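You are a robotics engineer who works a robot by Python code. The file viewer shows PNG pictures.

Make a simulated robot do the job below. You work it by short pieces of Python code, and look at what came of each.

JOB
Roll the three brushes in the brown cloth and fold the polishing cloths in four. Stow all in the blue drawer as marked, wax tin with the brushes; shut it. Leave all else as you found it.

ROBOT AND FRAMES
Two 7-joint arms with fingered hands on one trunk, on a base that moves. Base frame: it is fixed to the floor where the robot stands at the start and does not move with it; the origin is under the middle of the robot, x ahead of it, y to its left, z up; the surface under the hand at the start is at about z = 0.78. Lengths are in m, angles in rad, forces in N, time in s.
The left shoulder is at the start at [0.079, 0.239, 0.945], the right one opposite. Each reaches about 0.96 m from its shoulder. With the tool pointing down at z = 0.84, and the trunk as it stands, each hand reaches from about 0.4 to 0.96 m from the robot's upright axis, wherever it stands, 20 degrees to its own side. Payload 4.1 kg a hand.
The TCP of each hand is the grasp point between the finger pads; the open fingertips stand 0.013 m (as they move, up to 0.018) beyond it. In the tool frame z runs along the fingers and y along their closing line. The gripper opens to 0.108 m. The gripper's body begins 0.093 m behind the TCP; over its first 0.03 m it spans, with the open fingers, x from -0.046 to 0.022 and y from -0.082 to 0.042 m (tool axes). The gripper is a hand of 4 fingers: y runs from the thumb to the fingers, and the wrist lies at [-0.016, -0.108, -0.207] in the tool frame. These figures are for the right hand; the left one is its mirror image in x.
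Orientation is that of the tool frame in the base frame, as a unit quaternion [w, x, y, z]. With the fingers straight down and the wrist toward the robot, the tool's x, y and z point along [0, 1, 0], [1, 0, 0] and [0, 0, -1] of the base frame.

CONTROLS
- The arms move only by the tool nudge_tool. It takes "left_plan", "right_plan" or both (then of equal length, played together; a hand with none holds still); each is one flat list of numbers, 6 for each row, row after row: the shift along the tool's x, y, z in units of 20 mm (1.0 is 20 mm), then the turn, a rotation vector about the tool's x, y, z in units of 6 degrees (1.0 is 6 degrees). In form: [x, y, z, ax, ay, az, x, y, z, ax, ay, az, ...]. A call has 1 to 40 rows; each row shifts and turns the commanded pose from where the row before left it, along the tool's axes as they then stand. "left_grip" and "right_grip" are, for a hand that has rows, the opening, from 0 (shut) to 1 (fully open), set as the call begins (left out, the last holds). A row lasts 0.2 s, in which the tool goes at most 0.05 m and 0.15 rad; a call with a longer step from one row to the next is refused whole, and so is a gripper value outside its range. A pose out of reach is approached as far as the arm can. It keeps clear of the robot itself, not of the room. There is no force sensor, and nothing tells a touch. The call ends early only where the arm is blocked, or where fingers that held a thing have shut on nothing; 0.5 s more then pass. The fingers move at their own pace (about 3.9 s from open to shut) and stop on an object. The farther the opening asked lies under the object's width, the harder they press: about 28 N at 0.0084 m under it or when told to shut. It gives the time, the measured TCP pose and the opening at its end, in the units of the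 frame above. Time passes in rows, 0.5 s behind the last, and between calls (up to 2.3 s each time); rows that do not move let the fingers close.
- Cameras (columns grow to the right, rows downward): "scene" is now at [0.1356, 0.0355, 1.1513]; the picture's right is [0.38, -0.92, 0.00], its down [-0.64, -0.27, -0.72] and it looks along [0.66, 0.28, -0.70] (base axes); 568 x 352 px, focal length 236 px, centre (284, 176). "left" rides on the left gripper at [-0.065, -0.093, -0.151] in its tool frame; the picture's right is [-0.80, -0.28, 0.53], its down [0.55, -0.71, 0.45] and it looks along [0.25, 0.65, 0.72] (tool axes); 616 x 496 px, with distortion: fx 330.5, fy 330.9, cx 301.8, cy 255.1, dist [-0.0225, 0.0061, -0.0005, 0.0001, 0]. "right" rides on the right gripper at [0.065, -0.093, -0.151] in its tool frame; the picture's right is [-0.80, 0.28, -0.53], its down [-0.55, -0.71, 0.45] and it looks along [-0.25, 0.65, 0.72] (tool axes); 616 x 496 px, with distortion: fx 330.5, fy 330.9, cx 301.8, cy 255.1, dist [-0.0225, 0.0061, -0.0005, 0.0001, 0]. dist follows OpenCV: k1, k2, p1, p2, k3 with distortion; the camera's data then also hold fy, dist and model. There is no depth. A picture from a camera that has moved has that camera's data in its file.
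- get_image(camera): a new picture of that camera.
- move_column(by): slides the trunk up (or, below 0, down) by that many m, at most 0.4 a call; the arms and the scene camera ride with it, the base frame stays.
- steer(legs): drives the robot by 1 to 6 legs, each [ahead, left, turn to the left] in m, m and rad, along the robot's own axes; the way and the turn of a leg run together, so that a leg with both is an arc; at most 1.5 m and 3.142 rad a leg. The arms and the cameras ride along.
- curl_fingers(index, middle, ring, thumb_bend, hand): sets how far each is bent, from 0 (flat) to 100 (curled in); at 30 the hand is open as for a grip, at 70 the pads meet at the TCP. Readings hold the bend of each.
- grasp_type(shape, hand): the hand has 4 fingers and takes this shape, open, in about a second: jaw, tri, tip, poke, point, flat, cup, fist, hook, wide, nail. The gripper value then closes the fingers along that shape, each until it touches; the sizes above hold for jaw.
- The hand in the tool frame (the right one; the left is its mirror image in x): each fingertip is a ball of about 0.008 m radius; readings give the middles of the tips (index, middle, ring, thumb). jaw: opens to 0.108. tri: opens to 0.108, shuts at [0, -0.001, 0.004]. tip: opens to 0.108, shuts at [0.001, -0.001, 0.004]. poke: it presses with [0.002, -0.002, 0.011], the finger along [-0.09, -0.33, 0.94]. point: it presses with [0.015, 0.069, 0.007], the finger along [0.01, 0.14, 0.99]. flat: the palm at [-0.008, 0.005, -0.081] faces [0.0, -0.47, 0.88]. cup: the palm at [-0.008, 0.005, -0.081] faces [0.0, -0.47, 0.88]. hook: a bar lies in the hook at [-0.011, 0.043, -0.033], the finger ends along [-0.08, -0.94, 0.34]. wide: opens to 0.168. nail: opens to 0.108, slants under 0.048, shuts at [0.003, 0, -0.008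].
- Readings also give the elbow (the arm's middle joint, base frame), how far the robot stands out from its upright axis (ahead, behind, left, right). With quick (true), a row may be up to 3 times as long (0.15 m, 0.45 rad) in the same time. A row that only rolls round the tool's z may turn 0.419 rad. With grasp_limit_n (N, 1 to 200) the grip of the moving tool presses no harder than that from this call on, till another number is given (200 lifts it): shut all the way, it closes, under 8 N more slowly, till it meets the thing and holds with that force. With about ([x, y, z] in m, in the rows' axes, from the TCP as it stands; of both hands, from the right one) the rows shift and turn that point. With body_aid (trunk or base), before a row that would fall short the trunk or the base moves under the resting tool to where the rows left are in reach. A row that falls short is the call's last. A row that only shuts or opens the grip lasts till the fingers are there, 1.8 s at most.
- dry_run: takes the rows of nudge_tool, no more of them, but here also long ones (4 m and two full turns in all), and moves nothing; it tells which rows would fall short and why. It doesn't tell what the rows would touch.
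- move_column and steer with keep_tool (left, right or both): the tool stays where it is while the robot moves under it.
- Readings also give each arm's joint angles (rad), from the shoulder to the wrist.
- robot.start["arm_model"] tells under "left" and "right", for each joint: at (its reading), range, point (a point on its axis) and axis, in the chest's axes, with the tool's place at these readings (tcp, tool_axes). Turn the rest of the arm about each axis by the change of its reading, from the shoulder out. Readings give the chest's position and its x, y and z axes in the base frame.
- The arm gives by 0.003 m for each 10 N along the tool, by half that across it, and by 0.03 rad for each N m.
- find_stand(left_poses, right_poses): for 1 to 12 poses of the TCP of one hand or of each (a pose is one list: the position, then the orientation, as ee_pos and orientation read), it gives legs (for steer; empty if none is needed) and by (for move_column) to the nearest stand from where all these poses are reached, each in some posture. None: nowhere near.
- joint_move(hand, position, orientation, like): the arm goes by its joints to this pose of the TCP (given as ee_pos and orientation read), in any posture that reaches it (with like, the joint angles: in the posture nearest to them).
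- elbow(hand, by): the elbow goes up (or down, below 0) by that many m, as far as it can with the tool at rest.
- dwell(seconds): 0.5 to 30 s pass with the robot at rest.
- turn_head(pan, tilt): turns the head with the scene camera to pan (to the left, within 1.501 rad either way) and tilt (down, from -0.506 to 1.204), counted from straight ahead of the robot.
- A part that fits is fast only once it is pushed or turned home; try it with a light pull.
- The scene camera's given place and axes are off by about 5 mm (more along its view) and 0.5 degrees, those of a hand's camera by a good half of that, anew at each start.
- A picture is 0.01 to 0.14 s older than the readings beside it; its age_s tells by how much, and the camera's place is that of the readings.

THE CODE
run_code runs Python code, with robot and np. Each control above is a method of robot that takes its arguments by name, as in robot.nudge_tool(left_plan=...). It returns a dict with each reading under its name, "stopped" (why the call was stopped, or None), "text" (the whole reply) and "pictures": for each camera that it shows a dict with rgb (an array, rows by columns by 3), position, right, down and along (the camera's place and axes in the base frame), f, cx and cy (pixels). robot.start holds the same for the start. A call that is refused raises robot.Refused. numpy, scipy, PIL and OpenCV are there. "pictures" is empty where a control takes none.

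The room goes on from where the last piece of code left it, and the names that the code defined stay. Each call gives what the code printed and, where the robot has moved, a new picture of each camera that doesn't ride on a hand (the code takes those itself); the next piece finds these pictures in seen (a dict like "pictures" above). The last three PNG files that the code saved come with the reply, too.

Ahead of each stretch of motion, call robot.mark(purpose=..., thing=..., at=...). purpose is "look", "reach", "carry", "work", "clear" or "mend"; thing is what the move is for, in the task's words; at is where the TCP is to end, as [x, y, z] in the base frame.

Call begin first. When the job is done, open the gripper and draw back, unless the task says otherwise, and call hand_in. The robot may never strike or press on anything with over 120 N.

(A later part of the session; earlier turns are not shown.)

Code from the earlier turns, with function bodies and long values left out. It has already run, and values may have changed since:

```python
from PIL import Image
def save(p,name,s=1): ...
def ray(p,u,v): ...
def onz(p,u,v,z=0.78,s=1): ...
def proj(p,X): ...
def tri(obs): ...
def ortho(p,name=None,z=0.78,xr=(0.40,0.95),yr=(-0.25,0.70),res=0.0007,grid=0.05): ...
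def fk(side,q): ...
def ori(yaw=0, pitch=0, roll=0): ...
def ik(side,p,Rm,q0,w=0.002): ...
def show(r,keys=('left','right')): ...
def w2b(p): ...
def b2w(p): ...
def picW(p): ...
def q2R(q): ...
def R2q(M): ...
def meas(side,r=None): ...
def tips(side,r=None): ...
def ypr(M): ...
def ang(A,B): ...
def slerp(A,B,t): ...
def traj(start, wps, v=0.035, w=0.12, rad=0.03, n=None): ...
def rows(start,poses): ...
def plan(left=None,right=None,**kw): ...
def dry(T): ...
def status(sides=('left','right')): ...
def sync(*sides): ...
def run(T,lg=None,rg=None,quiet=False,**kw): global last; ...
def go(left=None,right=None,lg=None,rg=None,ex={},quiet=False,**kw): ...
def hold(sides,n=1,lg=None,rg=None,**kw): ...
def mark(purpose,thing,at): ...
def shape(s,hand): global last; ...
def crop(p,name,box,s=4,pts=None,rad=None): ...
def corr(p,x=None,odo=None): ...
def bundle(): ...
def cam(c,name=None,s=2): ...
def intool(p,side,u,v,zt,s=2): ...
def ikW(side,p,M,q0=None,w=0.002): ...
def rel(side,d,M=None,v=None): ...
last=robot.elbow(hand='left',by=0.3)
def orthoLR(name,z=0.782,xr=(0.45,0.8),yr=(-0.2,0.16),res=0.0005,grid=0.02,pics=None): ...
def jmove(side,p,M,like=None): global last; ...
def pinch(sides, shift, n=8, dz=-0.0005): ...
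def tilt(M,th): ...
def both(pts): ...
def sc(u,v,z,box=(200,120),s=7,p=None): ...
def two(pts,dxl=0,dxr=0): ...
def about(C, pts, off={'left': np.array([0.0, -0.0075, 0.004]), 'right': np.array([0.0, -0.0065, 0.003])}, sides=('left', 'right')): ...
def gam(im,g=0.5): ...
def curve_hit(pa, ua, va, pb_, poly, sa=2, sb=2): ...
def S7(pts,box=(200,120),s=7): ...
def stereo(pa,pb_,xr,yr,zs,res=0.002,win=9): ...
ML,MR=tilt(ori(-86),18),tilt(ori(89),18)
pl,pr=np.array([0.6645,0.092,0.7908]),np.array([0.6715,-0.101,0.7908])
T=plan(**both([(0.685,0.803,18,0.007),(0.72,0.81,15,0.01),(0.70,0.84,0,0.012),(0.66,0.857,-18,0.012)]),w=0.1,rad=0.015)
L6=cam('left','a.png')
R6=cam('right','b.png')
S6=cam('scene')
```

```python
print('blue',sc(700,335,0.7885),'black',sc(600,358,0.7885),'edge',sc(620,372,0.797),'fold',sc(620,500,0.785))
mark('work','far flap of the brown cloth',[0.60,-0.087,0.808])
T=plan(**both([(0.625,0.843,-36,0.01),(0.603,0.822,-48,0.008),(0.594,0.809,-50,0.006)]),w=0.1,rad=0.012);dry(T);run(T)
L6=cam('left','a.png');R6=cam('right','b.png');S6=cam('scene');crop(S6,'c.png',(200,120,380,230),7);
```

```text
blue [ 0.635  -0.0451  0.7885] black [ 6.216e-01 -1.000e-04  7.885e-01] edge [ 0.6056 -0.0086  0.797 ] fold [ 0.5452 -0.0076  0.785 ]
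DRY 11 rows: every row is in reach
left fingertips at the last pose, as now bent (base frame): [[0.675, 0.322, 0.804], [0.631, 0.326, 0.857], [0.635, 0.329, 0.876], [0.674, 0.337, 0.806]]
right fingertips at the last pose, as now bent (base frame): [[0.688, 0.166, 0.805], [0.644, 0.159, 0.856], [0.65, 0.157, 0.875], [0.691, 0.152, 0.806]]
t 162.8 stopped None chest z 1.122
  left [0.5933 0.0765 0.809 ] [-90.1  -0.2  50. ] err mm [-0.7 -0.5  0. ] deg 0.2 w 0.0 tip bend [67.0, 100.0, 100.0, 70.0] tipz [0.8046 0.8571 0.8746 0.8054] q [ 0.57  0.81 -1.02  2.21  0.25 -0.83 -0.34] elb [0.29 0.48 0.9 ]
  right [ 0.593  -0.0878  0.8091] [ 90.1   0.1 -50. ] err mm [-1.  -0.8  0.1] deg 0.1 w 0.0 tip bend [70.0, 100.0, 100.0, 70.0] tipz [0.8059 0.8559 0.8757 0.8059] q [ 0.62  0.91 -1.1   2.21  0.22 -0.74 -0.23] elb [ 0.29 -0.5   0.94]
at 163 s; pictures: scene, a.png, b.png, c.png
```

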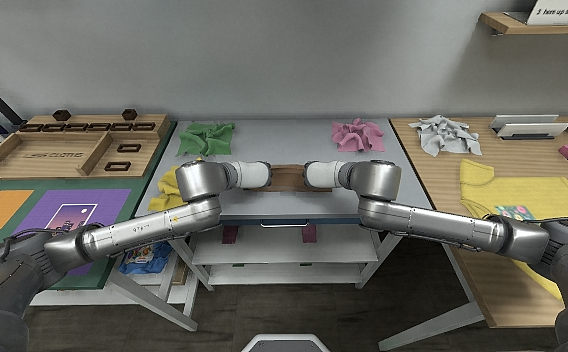

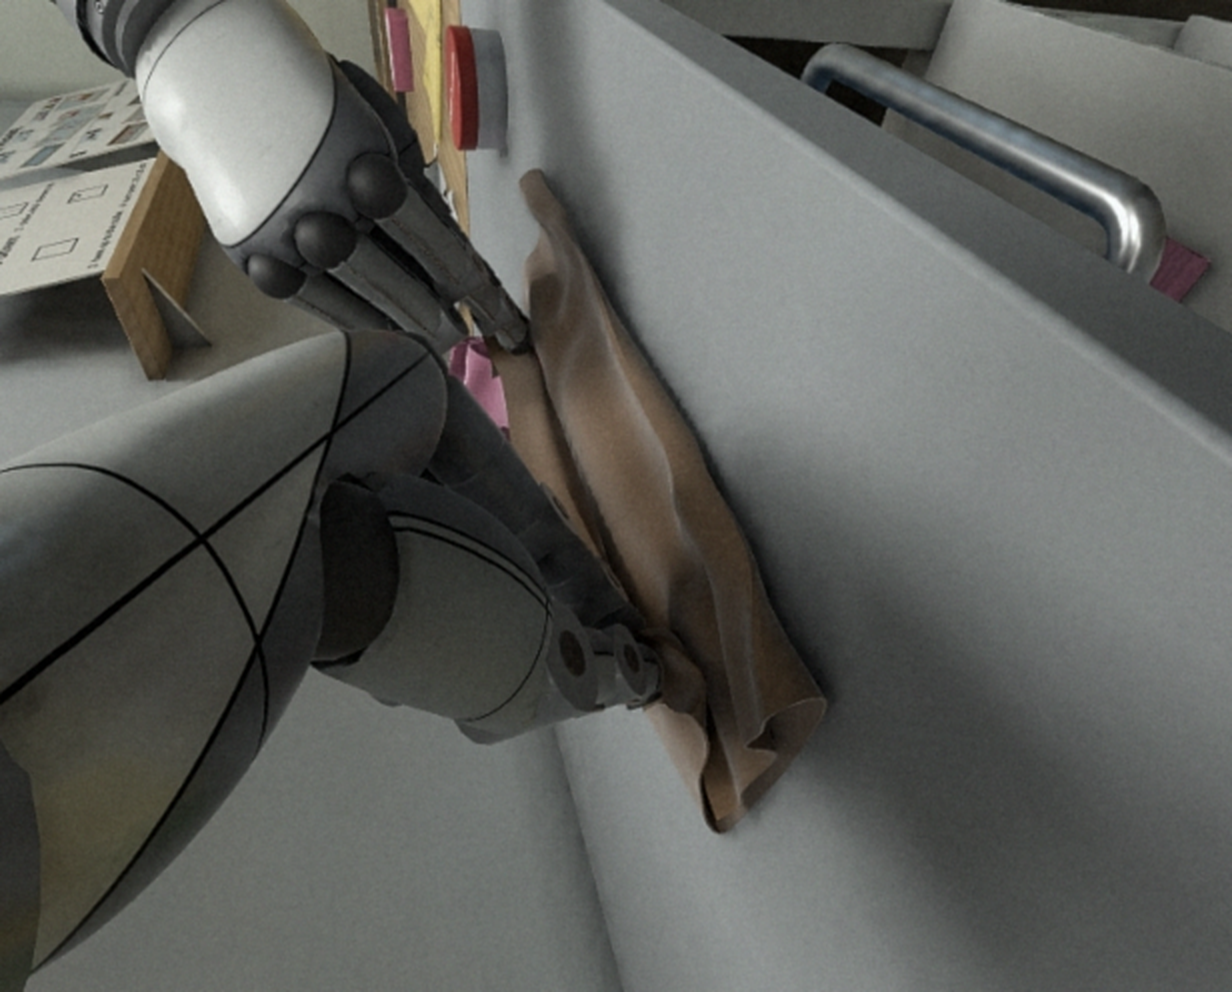

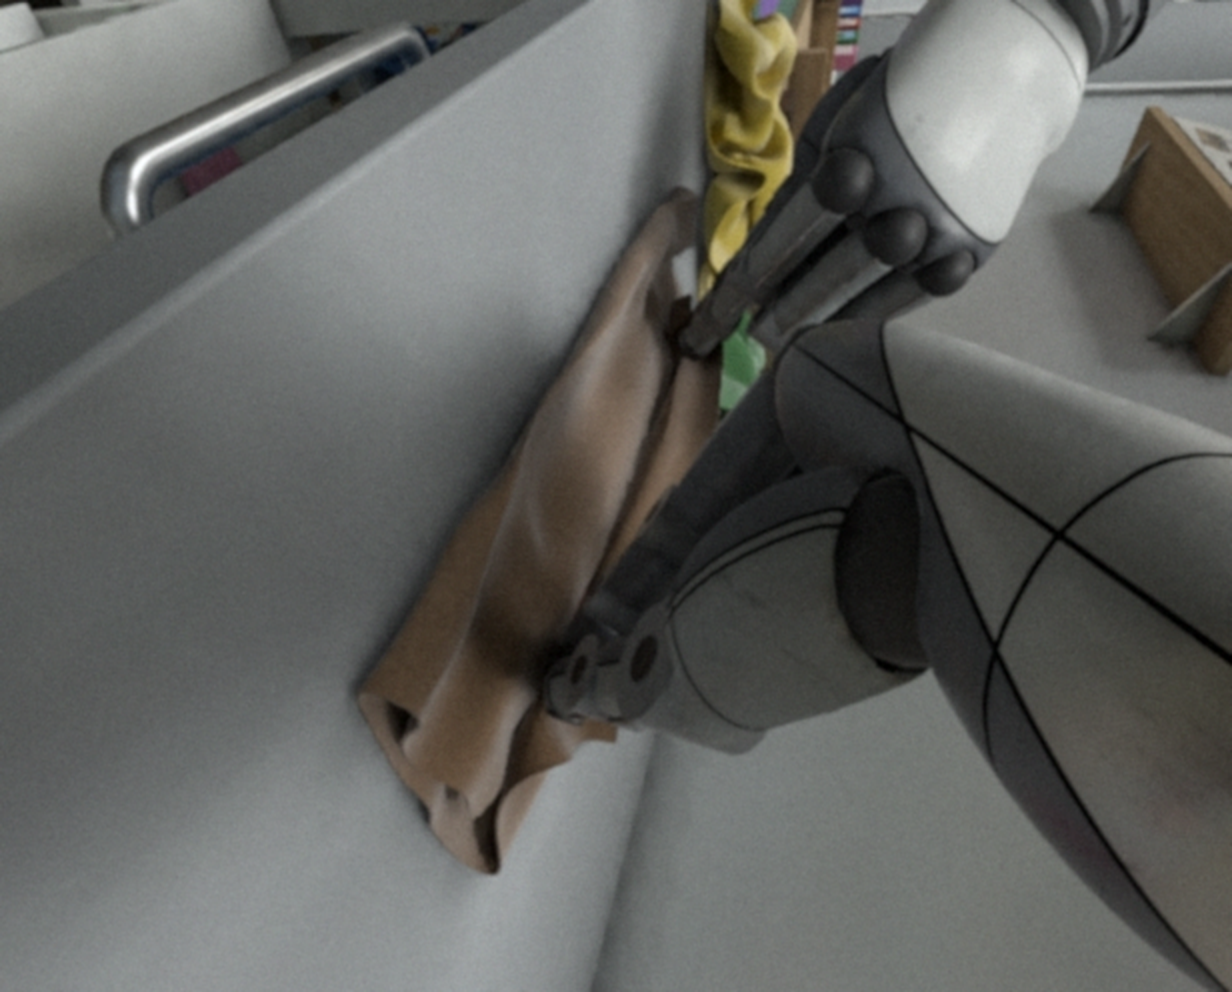

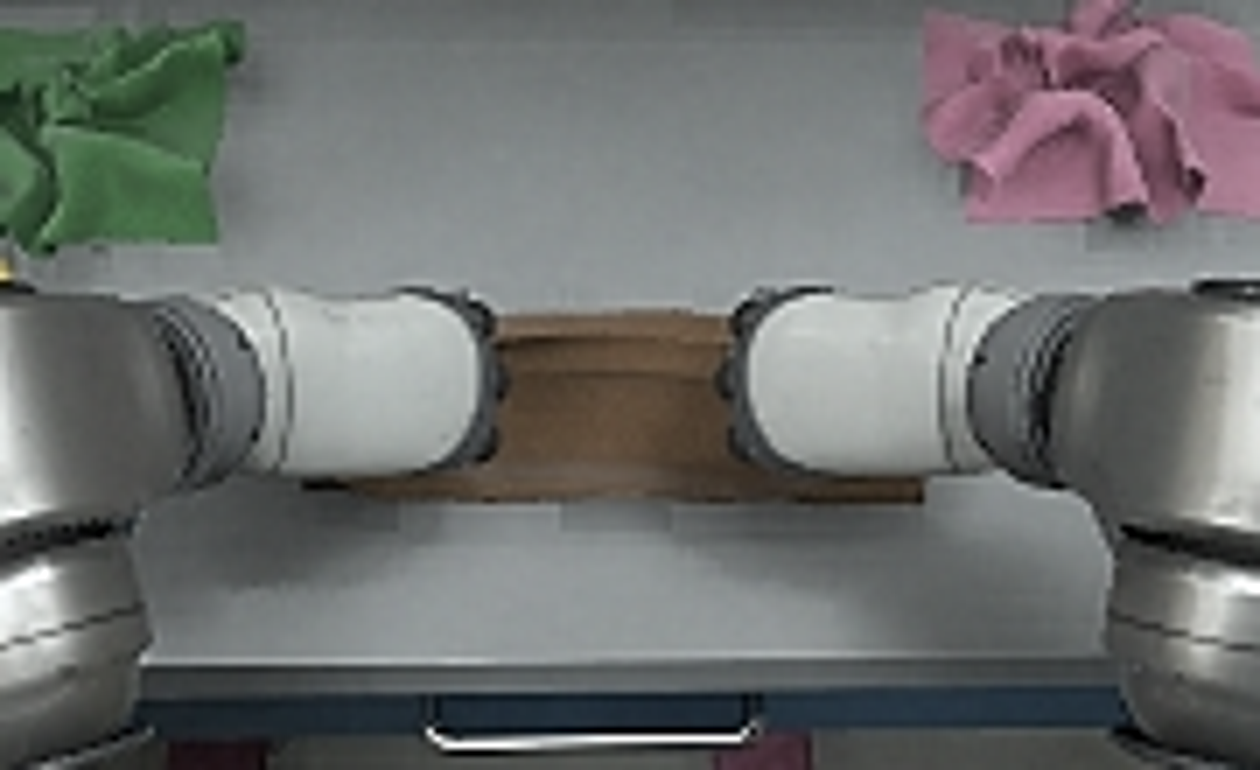

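```python
status()
L6=cam('left','L.png',2); R6=cam('right','R.png',2); S6=cam('scene','S.png',2)
```

```text
t 162.8 stopped None chest z 1.122
  left [0.5933 0.0765 0.809 ] [-90.1  -0.2  50. ] err mm [-0.7 -0.5  0. ] deg 0.2 w 0.0 tip bend [67.0, 100.0, 100.0, 70.0] tipz [0.8046 0.8571 0.8746 0.8054] q [ 0.57  0.81 -1.02  2.21  0.25 -0.83 -0.34] elb [0.29 0.48 0.9 ]
  right [ 0.593  -0.0878  0.8091] [ 90.1   0.1 -50. ] err mm [-1.  -0.8  0.1] deg 0.1 w 0.0 tip bend [70.0, 100.0, 100.0, 70.0] tipz [0.8059 0.8559 0.8757 0.8059] q [ 0.62  0.91 -1.1   2.21  0.22 -0.74 -0.23] elb [ 0.29 -0.5   0.94]
at 163 s; pictures: L.png, R.png, S.png
```

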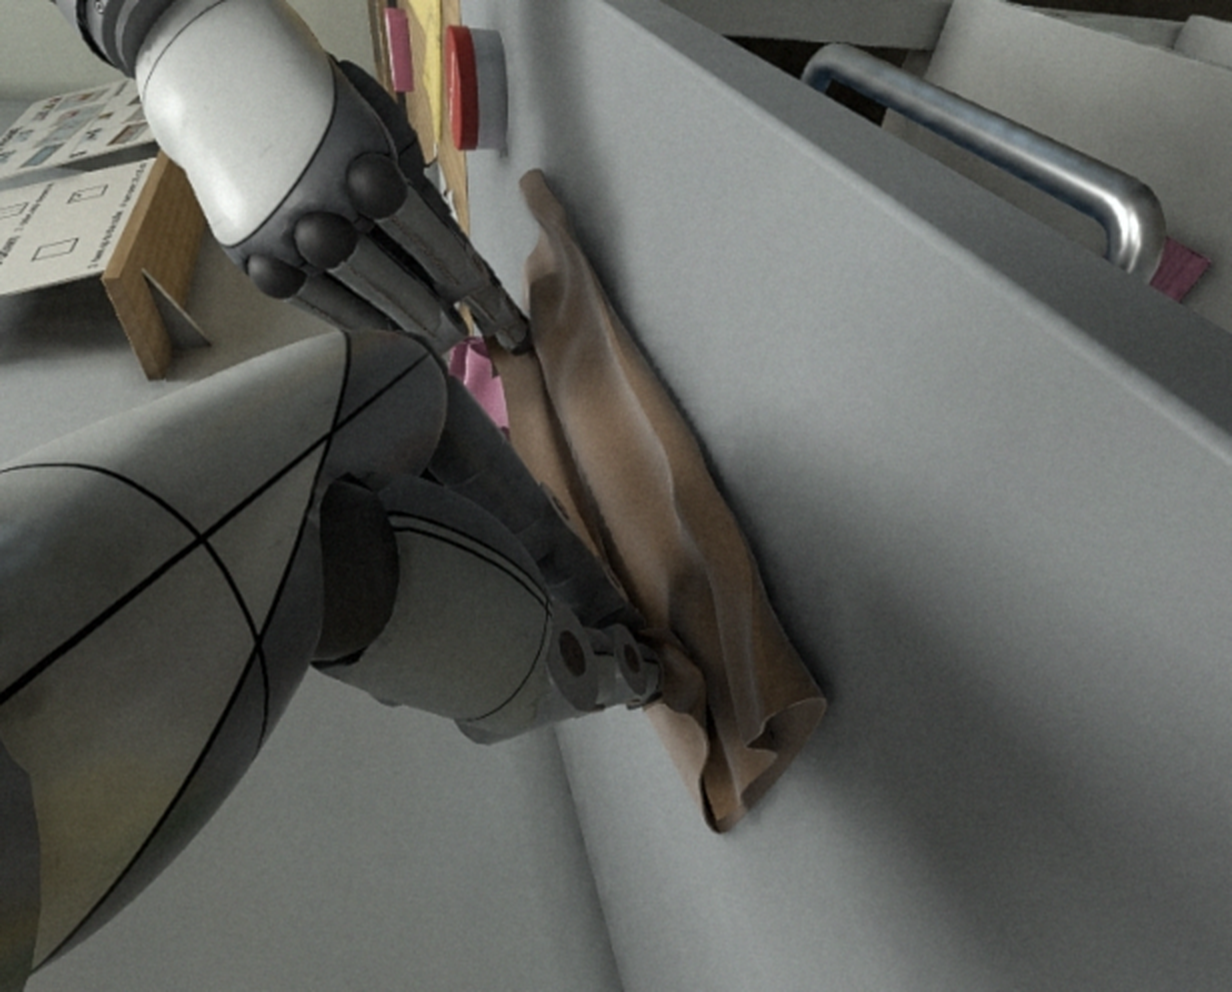

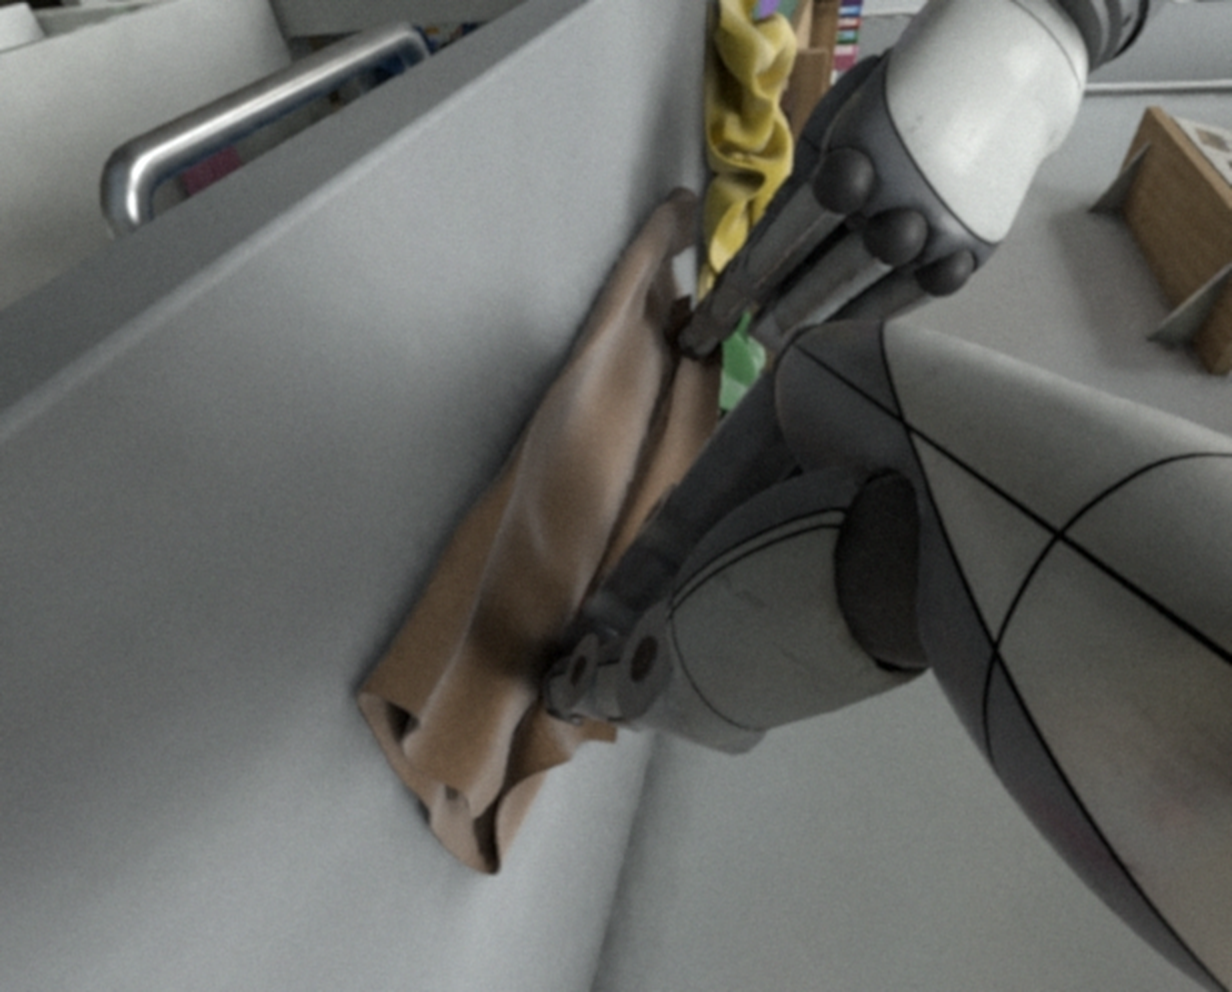

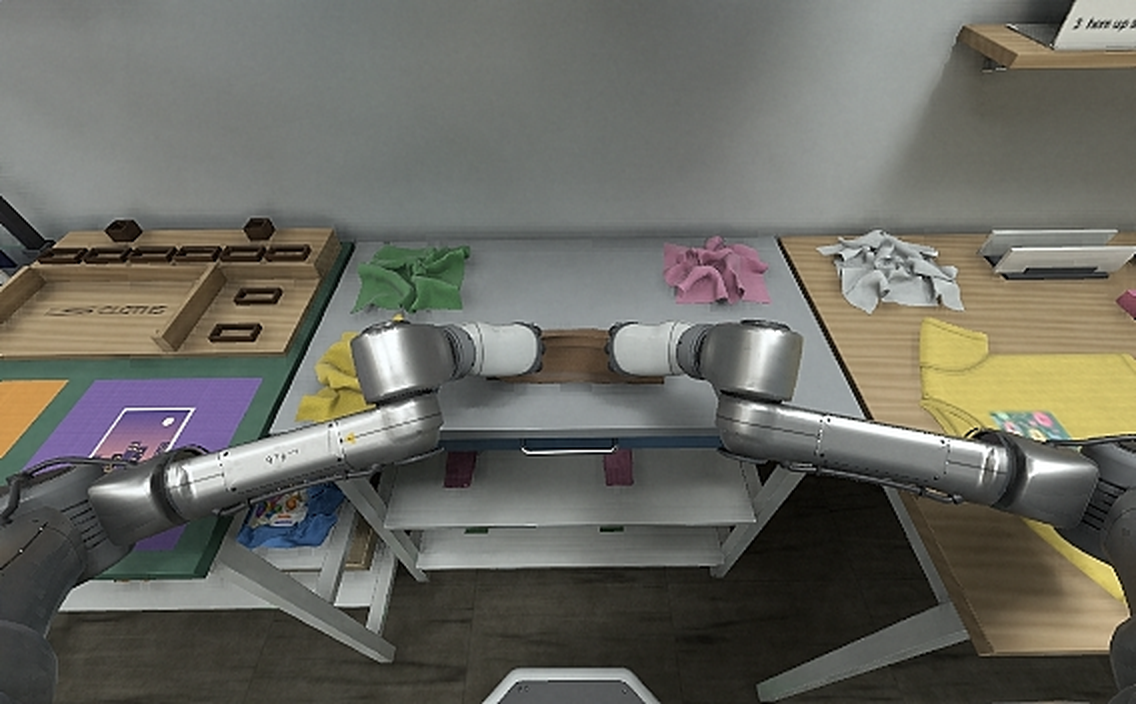

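```python
mark('clear','brown cloth',[0.55,0.077,0.86])
hold(['left','right'],3,lg=0.25,rg=0.25,quiet=True)
T=plan(**both([(0.578,0.812,-50,0.008),(0.555,0.86,-30,0.015)]),rad=0.01)
print(len(T['left']))
run(T)
L6=cam('left','L.png',2); R6=cam('right','R.png',2); S6=cam('scene','S.png',2)
crop(S6,'S.png',(200,120,380,230),7);
```

```text
6
t 166.5 stopped None chest z 1.1219
  left [0.5541 0.0766 0.8607] [-90.   -0.3  29.9] err mm [-0.9 -0.4  0.7] deg 0.3 w 0.0272 tip bend [59.0, 93.0, 95.0, 60.0] tipz [0.8566 0.9089 0.9253 0.8585] q [ 0.81  0.92 -0.99  2.35  0.8  -1.02 -0.21] elb [0.34 0.5  0.99]
  right [ 0.555  -0.0876  0.8595] [ 90.    0.2 -29.8] err mm [ 0.  -0.6 -0.5] deg 0.2 w 0.0288 tip bend [59.0, 93.0, 95.0, 59.0] tipz [0.8561 0.9084 0.9249 0.8575] q [ 0.9   1.04 -1.12  2.35  0.8  -0.87 -0.14] elb [ 0.33 -0.51  1.03]
at 167 s; pictures: scene, L.png, R.png, S.png
```

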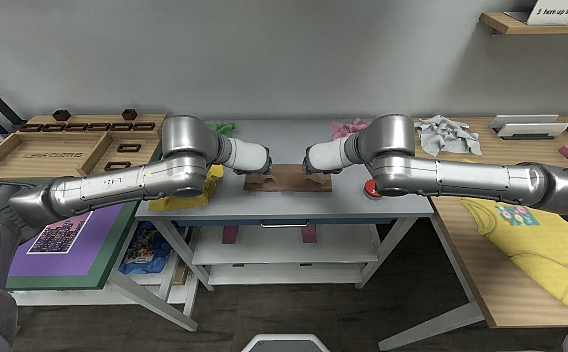

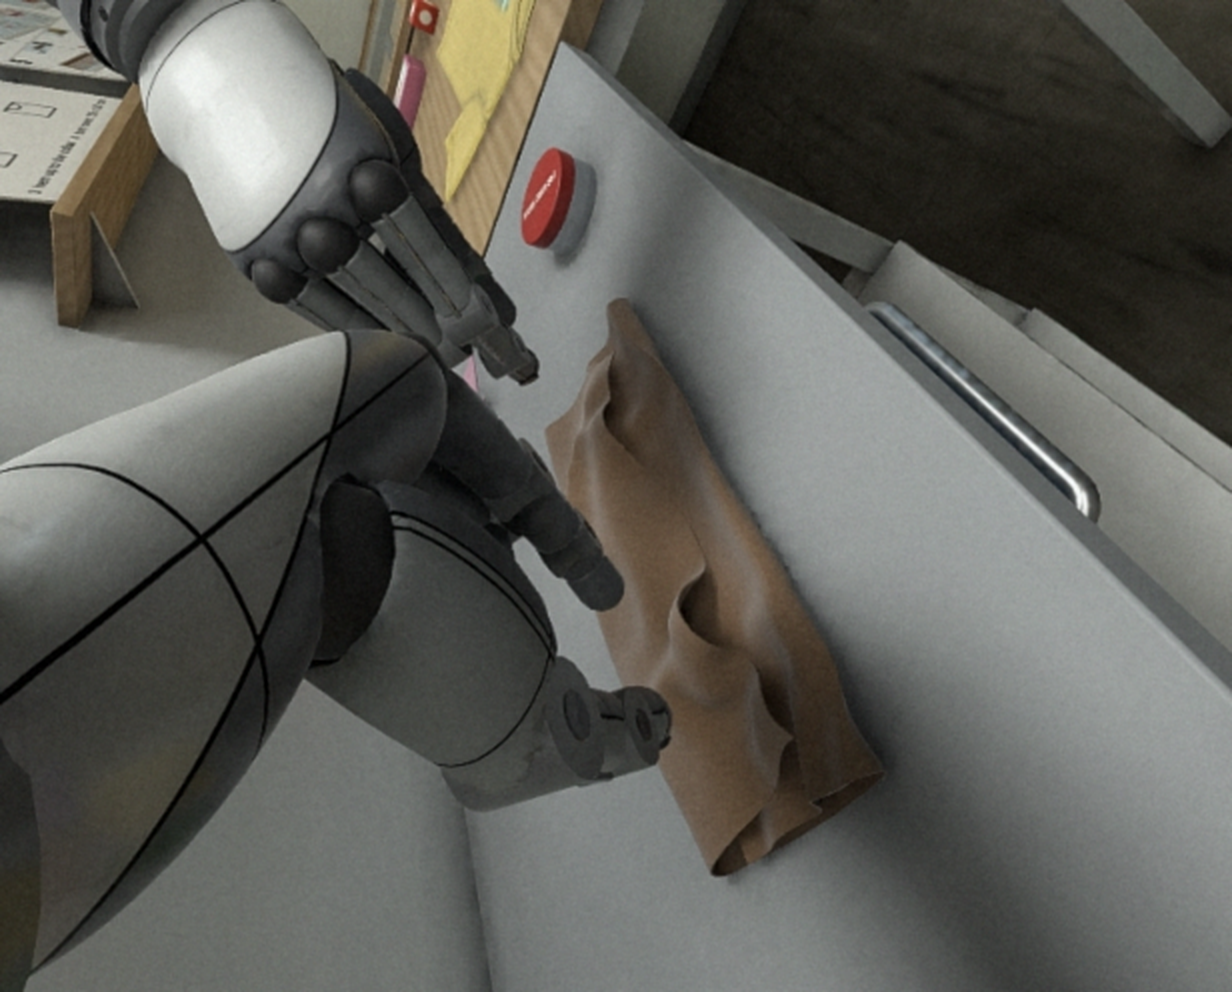

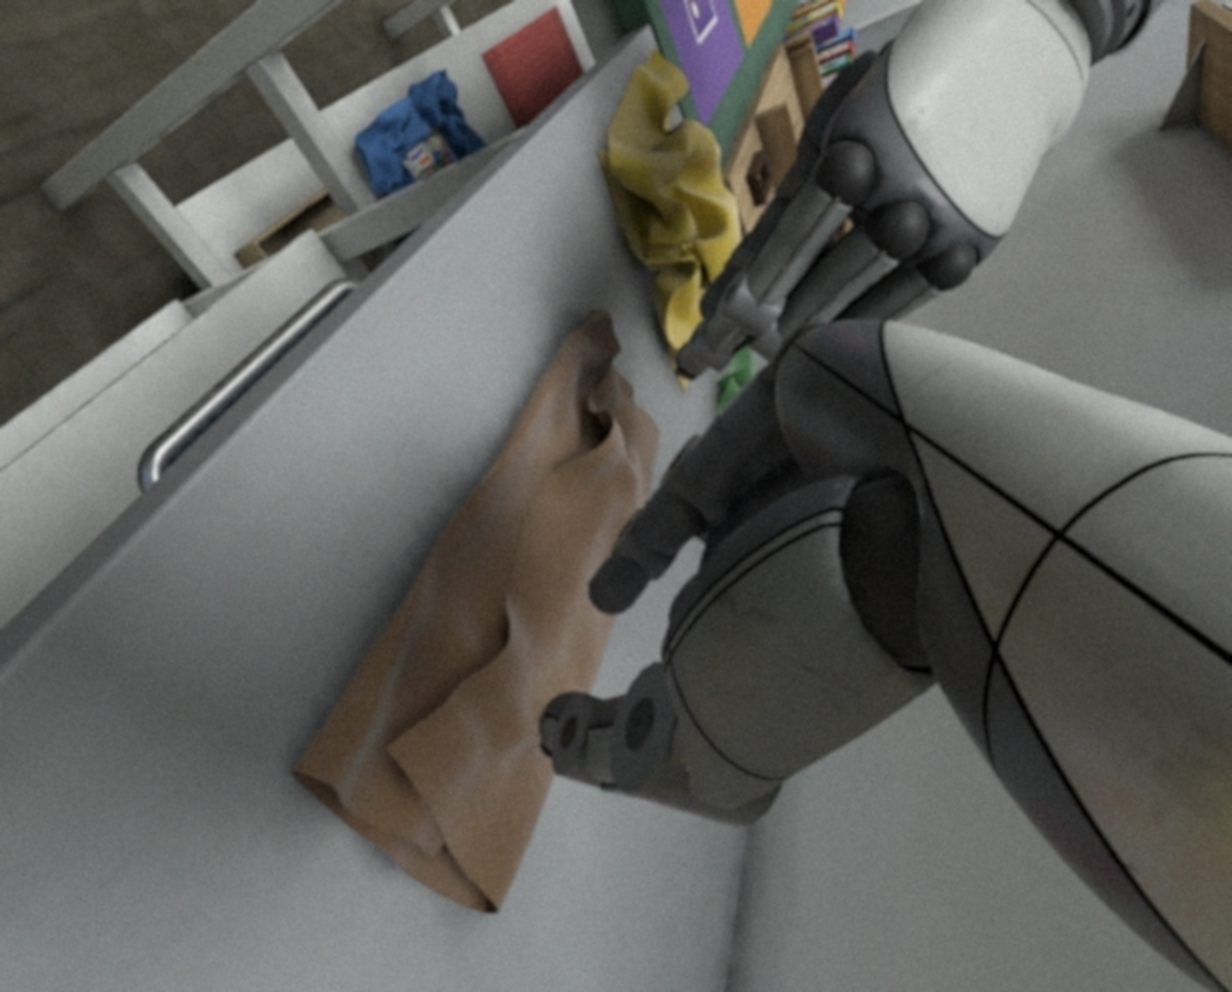

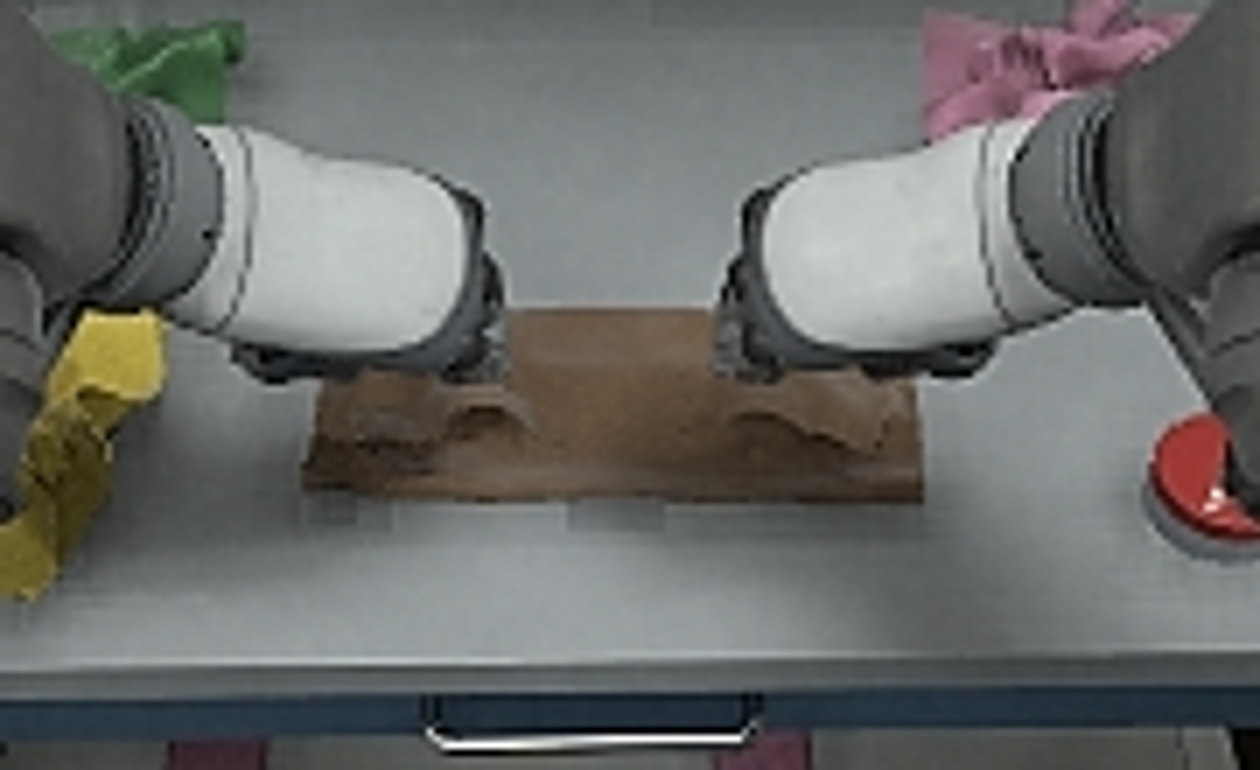

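```python
orthoLR('O.png',z=0.79,xr=(0.50,0.70),yr=(-0.17,0.15),res=0.0004,grid=0.02)
crop(L6,'L.png',(290,260,470,450),6); crop(R6,'R.png',(130,300,320,470),6)
for nm,(u,v) in dict(nearL=(305,487),nearR=(922,502),nearM=(620,500),farM=(620,310)).items():
    print(nm,[sc(u,v,z).round(4) for z in (0.782,0.79)])
print('L rear fold',onz(L6,880,773,0.783,2).round(4),'far fold',onz(L6,716,875,0.783,2).round(4))
print('R rear fold',onz(R6,295,772,0.783,2).round(4),'far fold',onz(R6,497,910,0.783,2).round(4), 'corner',onz(R6,388,747,0.795,2).round(4))
```

```text
nearL [array([0.5556, 0.1246, 0.782 ]), array([0.5494, 0.1229, 0.79  ])]
nearR [array([ 0.5445, -0.1331,  0.782 ]), array([ 0.5384, -0.1311,  0.79  ])]
nearM [array([ 0.5471, -0.0076,  0.782 ]), array([ 0.541 , -0.0074,  0.79  ])]
farM [array([ 0.657 , -0.0096,  0.782 ]), array([ 0.6493, -0.0094,  0.79  ])]
L rear fold [0.5556 0.1225 0.783 ] far fold [0.6453 0.1187 0.783 ]
R rear fold [ 0.5442 -0.1352  0.783 ] far fold [ 0.6504 -0.136   0.783 ] corner [ 0.5592 -0.1192  0.795 ]
at 167 s; pictures: O.png, L.png, R.png
```

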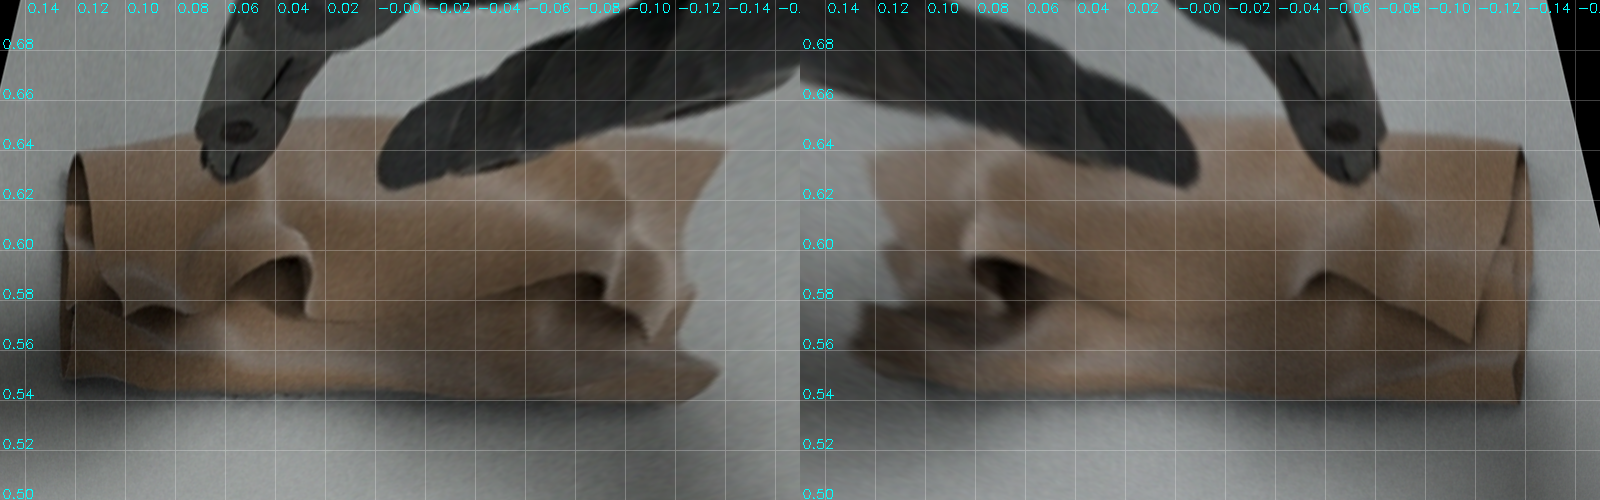

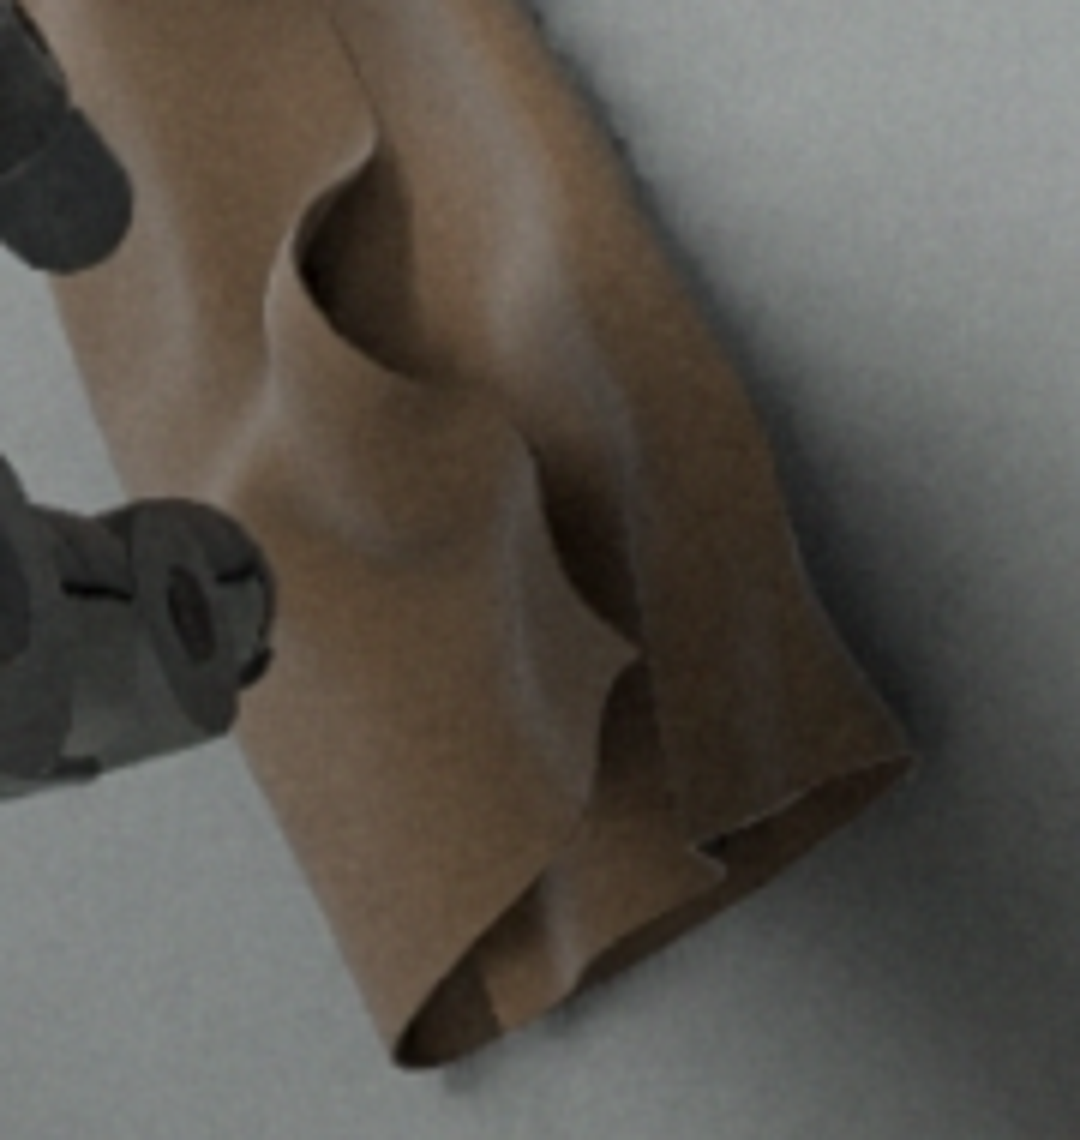

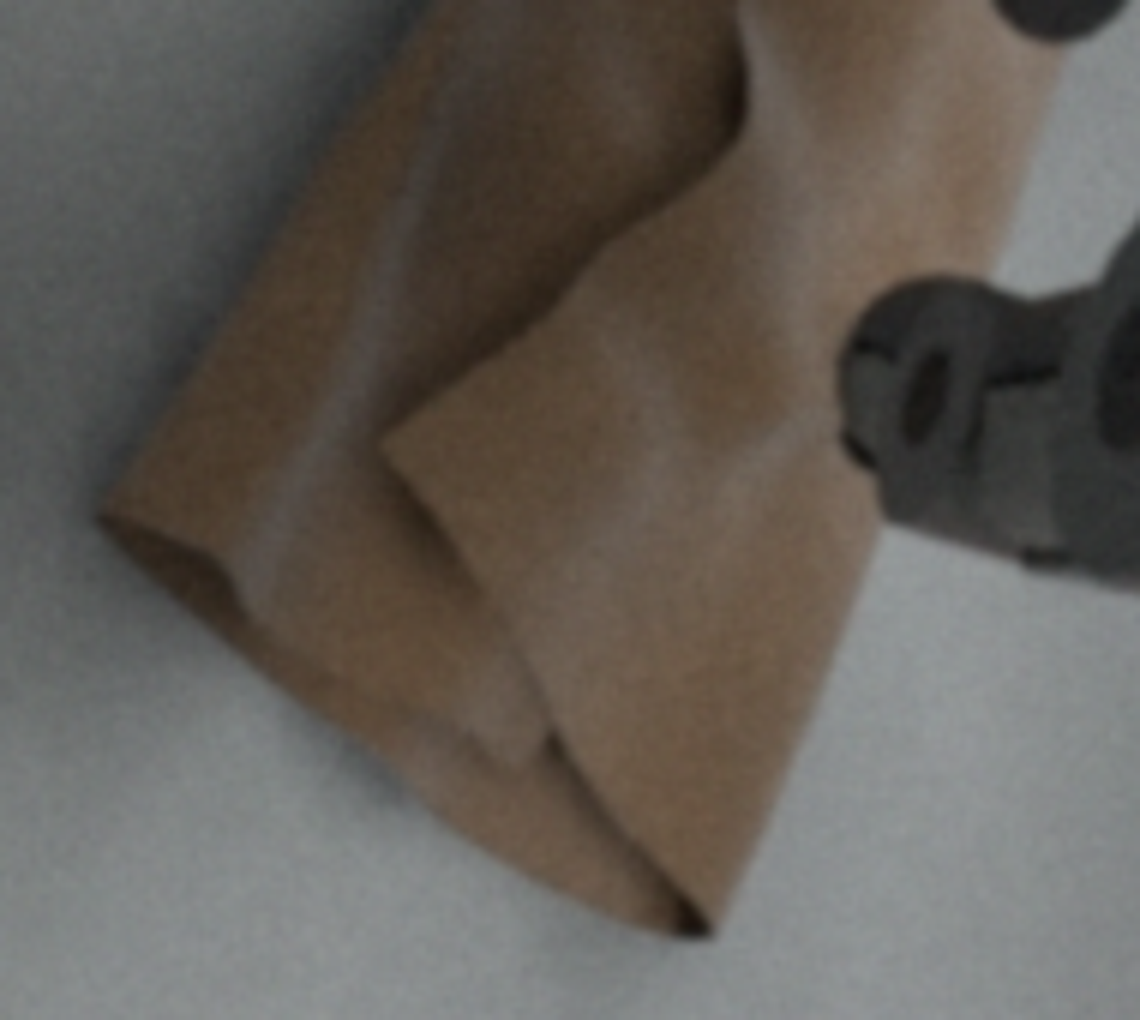

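```python
def ony(p,u,v,y,s=2):
    a=onz(p,u,v,0.78,s);o=np.array(p['position']);t=(y-o[1])/(a[1]-o[1]);return o+t*(a-o)
print('right end');
for u,v in [(100,515),(160,535),(225,565),(255,615),(330,670),(460,725),(510,765)]:
    print(ony(R6,(130+u/6)*2,(300+v/6)*2,-0.132).round(4))
print('left end')
for u,v in [(912,760),(860,770),(790,805),(695,848),(722,870),(600,945),(570,990),(500,1028)]:
    print(ony(L6,(290+u/6)*2,(260+v/6)*2,0.121).round(4))
```

```text
right end
[ 0.553  -0.132   0.7694]
[ 0.5561 -0.132   0.7753]
[ 0.5616 -0.132   0.7793]
[ 0.5749 -0.132   0.7707]
[ 0.5888 -0.132   0.7692]
[ 0.6    -0.132   0.7797]
[ 0.6117 -0.132   0.7778]
left end
[0.5606 0.121  0.7748]
[0.5611 0.121  0.7823]
[0.5678 0.121  0.7864]
[0.5758 0.121  0.7933]
[0.5842 0.121  0.7819]
[0.6023 0.121  0.7855]
[0.6178 0.121  0.778 ]
[0.6277 0.121  0.7818]
at 167 s; pictures: none, as the robot has not moved
```

```python
a=crop(L6,None,(260,135,380,330),6); b=crop(R6,None,(220,145,340,340),6)
Image.fromarray(np.hstack([gam(a) if False else a,b])).save('O.png')
for u,v in [(608,305),(620,298),(632,305),(612,340),(590,365),(547,428)]:
    print('R end',ony(L6,u,v,-0.133).round(4))
for u,v in [(585,316),(600,311),(612,320),(620,350),(633,390),(660,440)]:
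    print('L end',ony(R6,u,v,0.122).round(4))
print(tri([(L6,681,603,2),(R6,612,425,2)]),tri([(L6,607,400,2),(R6,511,630,2)]))
```

```text
R end [ 0.5496 -0.133   0.7919]
R end [ 0.544  -0.133   0.7873]
R end [ 0.5457 -0.133   0.7788]
R end [ 0.5682 -0.133   0.7801]
R end [ 0.5865 -0.133   0.7855]
R end [ 0.6343 -0.133   0.7928]
L end [0.5539 0.122  0.7812]
L end [0.5537 0.122  0.7906]
L end [0.5604 0.122  0.7946]
L end [0.5784 0.122  0.791 ]
L end [0.6047 0.122  0.7871]
L end [0.6427 0.122  0.7883]
(array([0.5748, 0.0464, 0.8106]), [0.0006, 0.0006]) (array([ 0.5698, -0.0691,  0.8072]), [0.0027, 0.0027])
at 167 s; pictures: O.png
```

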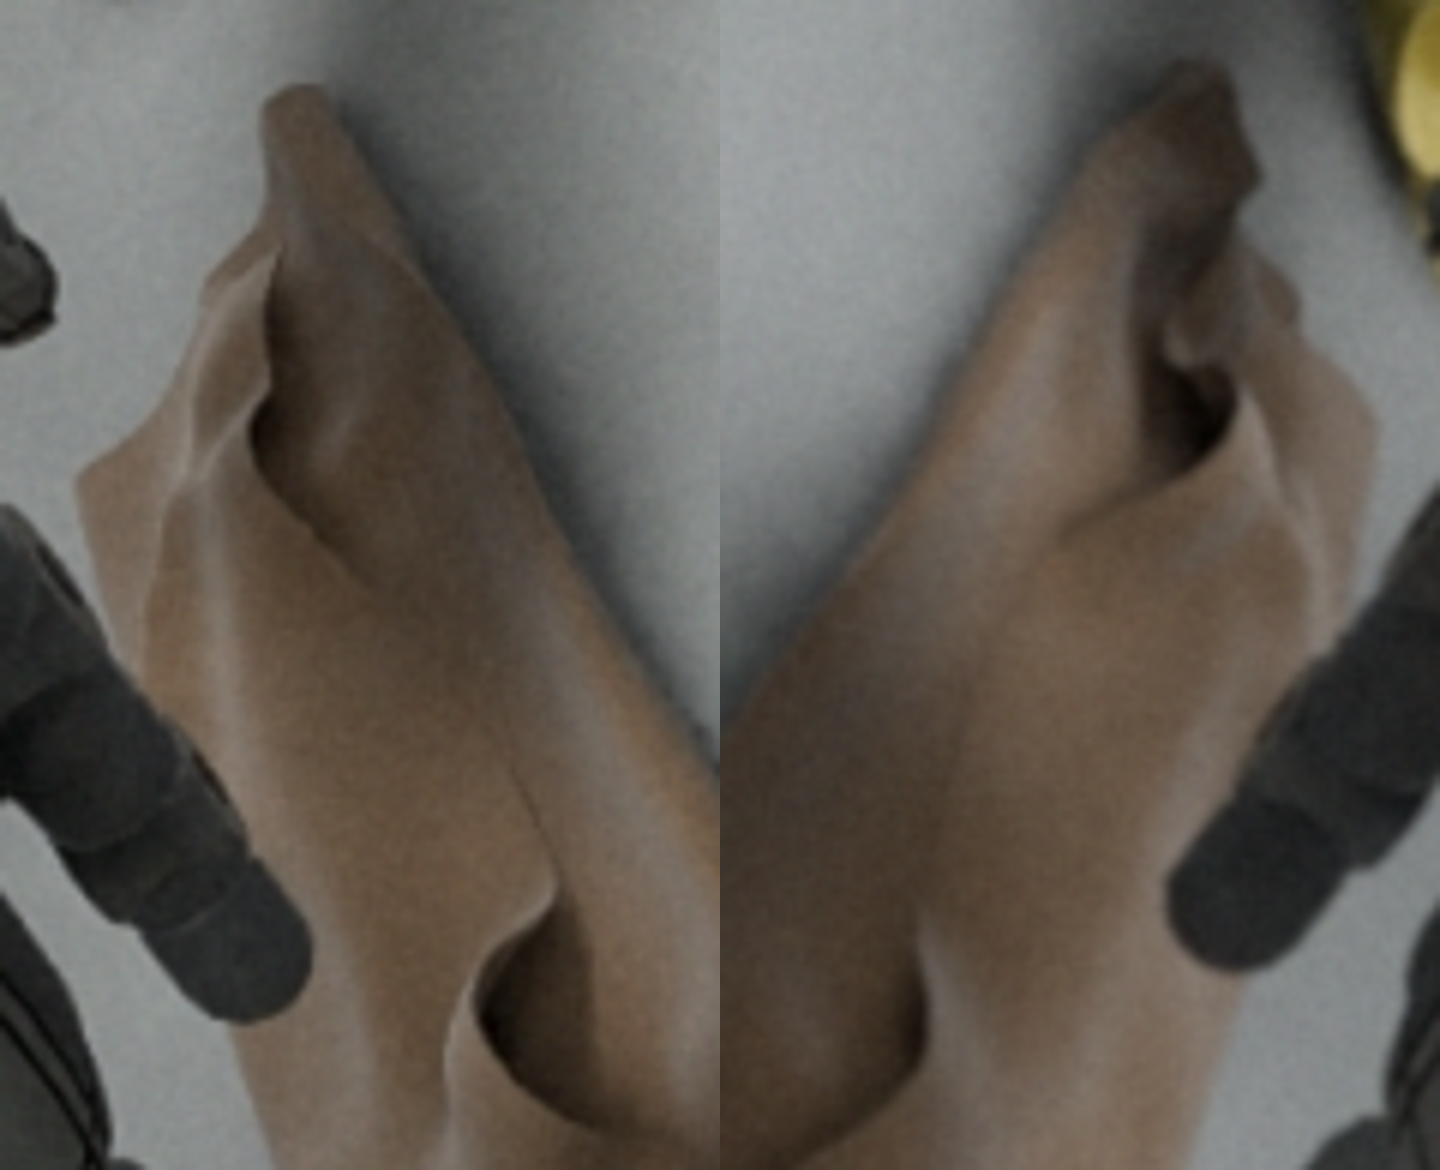

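```python
polyL=[(790,738),(765,705),(757,668),(745,652),(715,643),(690,625),(681,603),(690,582),(704,568),(698,535),(688,515),(660,478),(625,440),(606,415),(606,395),(609,365)]
polyR=[(388,747),(440,710),(470,675),(503,650),(510,625),(506,600),(510,560),(530,490),(555,465),(590,450),(610,430),(600,410)]
for u,v in [(345,440),(385,447),(420,445),(445,430),(460,412),(490,407),(520,420),(530,440),(700,440),(735,425),(760,415),(790,422),(830,438),(880,452)]:
    U,V=200+(u+.5)/7-.5,120+(v+.5)/7-.5
    print((u,v),curve_hit(S6,U,V,L6,polyL,1,2),curve_hit(S6,U,V,R6,polyR,1,2))
print('L->R');
for u,v in polyL[4:9]+polyL[11:]: print((u,v),curve_hit(L6,u,v,R6,polyR))
print(tips('left').round(4),tips('right').round(4),last['left_fingertips'])
```

```text
(345, 440) (array([0.5564, 0.1043, 0.8118]), np.float64(0.01)) (array([0.6644, 0.1297, 0.6811]), np.float64(0.04))
(385, 447) (array([0.489 , 0.0751, 0.8894]), np.float64(0.06)) (array([0.6523, 0.1076, 0.6899]), np.float64(0.67))
(420, 445) (array([0.4974, 0.0644, 0.88  ]), np.float64(0.07)) (array([0.64  , 0.0879, 0.7063]), np.float64(0.08))
(445, 430) (array([0.6257, 0.0729, 0.7346]), np.float64(0.04)) (array([0.6727, 0.0794, 0.6784]), np.float64(0.03))
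(460, 412) (array([0.575 , 0.0587, 0.8068]), np.float64(0.03)) (array([0.708 , 0.0751, 0.6512]), np.float64(0.03))
(490, 407) (array([0.5768, 0.0462, 0.8078]), np.float64(0.05)) (array([0.7022, 0.0581, 0.6618]), np.float64(0.02))
(520, 420) (array([0.6707, 0.0404, 0.6881]), np.float64(0.0)) (array([0.6622, 0.0398, 0.6981]), np.float64(0.05))
(530, 440) (array([0.5689, 0.0298, 0.7955]), np.float64(0.03)) (array([0.6131, 0.0325, 0.7418]), np.float64(0.1))
(700, 440) (array([ 0.6248, -0.0472,  0.7263]), np.float64(0.02)) (array([ 0.5611, -0.0407,  0.8038]), np.float64(0.12))
(735, 425) (array([ 0.5597, -0.0544,  0.8148]), np.float64(0.02)) (array([ 0.5714, -0.056 ,  0.8009]), np.float64(0.03))
(760, 415) (array([ 0.6997, -0.0861,  0.6559]), np.float64(0.06)) (array([ 0.5714, -0.066 ,  0.8072]), np.float64(0.03))
(790, 422) (array([ 0.6083, -0.0857,  0.7586]), np.float64(0.01)) (array([ 0.5552, -0.0758,  0.8218]), np.float64(0.02))
(830, 438) (array([ 0.5688, -0.096 ,  0.7949]), np.float64(0.12)) (array([ 0.5811, -0.0988,  0.78  ]), np.float64(0.1))
(880, 452) (array([ 0.5731, -0.1194,  0.7799]), np.float64(3.95)) (array([ 0.4984, -0.0988,  0.8723]), np.float64(0.08))
L->R
(715, 643) (array([0.5912, 0.0518, 0.7857]), np.float64(0.02))
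(690, 625) (array([0.5823, 0.0501, 0.8028]), np.float64(0.02))
(681, 603) (array([0.5782, 0.0432, 0.8063]), np.float64(0.03))
(690, 582) (array([ 0.6297, -0.0131,  0.7435]), np.float64(0.05))
(704, 568) (array([ 0.6063, -0.0019,  0.7549]), np.float64(0.08))
(660, 478) (array([ 0.5564, -0.0014,  0.8097]), np.float64(0.07))
(625, 440) (array([ 0.5478, -0.0101,  0.8273]), np.float64(0.06))
(606, 415) (array([ 0.5425, -0.0162,  0.8363]), np.float64(0.07))
(606, 395) (array([ 0.562 , -0.0634,  0.8106]), np.float64(0.06))
(609, 365) (array([ 0.5395, -0.0493,  0.8251]), np.float64(0.06))
[[0.5563 0.0546 0.8566]
 [0.5356 0.0806 0.9089]
 [0.5482 0.0847 0.9253]
 [0.5561 0.0993 0.8585]] [[ 0.5564 -0.0665  0.8561]
 [ 0.5362 -0.092   0.9084]
 [ 0.5489 -0.0953  0.9249]
 [ 0.5576 -0.1098  0.8575]] [[-0.0001, 0.022, 0.0046], [0.008, -0.0042, -0.051], [0.0271, -0.0084, -0.0589], [0.0006, -0.0227, 0.003]]
at 167 s; pictures: none, as the robot has not moved
```

```python
def bothy(pts,yl,yr,dxl=0,dxr=0):
    return dict(left=[([x+dxl,yl,z],tilt(ori(-90),th),v) for x,z,th,v in pts],right=[([x+dxr,yr,z],tilt(ori(90),th),v) for x,z,th,v in pts])
T=plan(**bothy([(0.551,0.815,-25,0.02),(0.561,0.7935,-25,0.006)],0.068,-0.072,0,-0.004),rad=0.005)
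dry(T)
mark('reach','brown cloth',[0.561,0.068,0.7935])
run(T)
print(tips('left')[[0,3]].round(4),tips('right')[[0,3]].round(4))
L6=cam('left','L.png',2); R6=cam('right','R.png',2)
T=plan(**bothy([(0.519,0.7935,-25,0.006)],0.068,-0.072,0,-0.004));dry(T)
```

```text
DRY 7 rows: every row is in reach
left fingertips at the last pose, as now bent (base frame): [[0.644, 0.294, 0.789], [0.627, 0.319, 0.844], [0.639, 0.324, 0.859], [0.641, 0.338, 0.792]]
right fingertips at the last pose, as now bent (base frame): [[0.648, 0.197, 0.79], [0.635, 0.171, 0.844], [0.648, 0.168, 0.859], [0.652, 0.154, 0.791]]
t 168.4 stopped None chest z 1.122
  left [0.5604 0.0675 0.7942] [-90.   -0.4  25. ] err mm [-0.6 -0.5  0.7] deg 0.4 w 0.0272 tip bend [59.0, 93.0, 95.0, 60.0] tipz [0.7899 0.8438 0.8591 0.7919] q [ 0.76  0.86 -1.05  2.22  0.8  -0.96 -0.26] elb [0.33 0.48 0.96]
  right [ 0.5564 -0.0726  0.7935] [ 90.1   0.2 -25. ] err mm [-0.6 -0.6  0. ] deg 0.2 w 0.0291 tip bend [60.0, 93.0, 95.0, 59.0] tipz [0.79   0.8438 0.8592 0.7912] q [ 0.84  0.94 -1.18  2.23  0.78 -0.83 -0.18] elb [ 0.34 -0.49  0.99]
[[0.5623 0.0455 0.7899]
 [0.5623 0.0902 0.7919]] [[ 0.5575 -0.0515  0.79  ]
 [ 0.5588 -0.0948  0.7912]]
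DRY 7 rows: every row is in reach
left fingertips at the last pose, as now bent (base frame): [[0.603, 0.291, 0.789], [0.585, 0.315, 0.844], [0.598, 0.32, 0.859], [0.599, 0.335, 0.791]]
right fingertips at the last pose, as now bent (base frame): [[0.606, 0.193, 0.79], [0.593, 0.167, 0.844], [0.606, 0.164, 0.859], [0.611, 0.151, 0.791]]
at 168 s; pictures: scene, L.png, R.png
```

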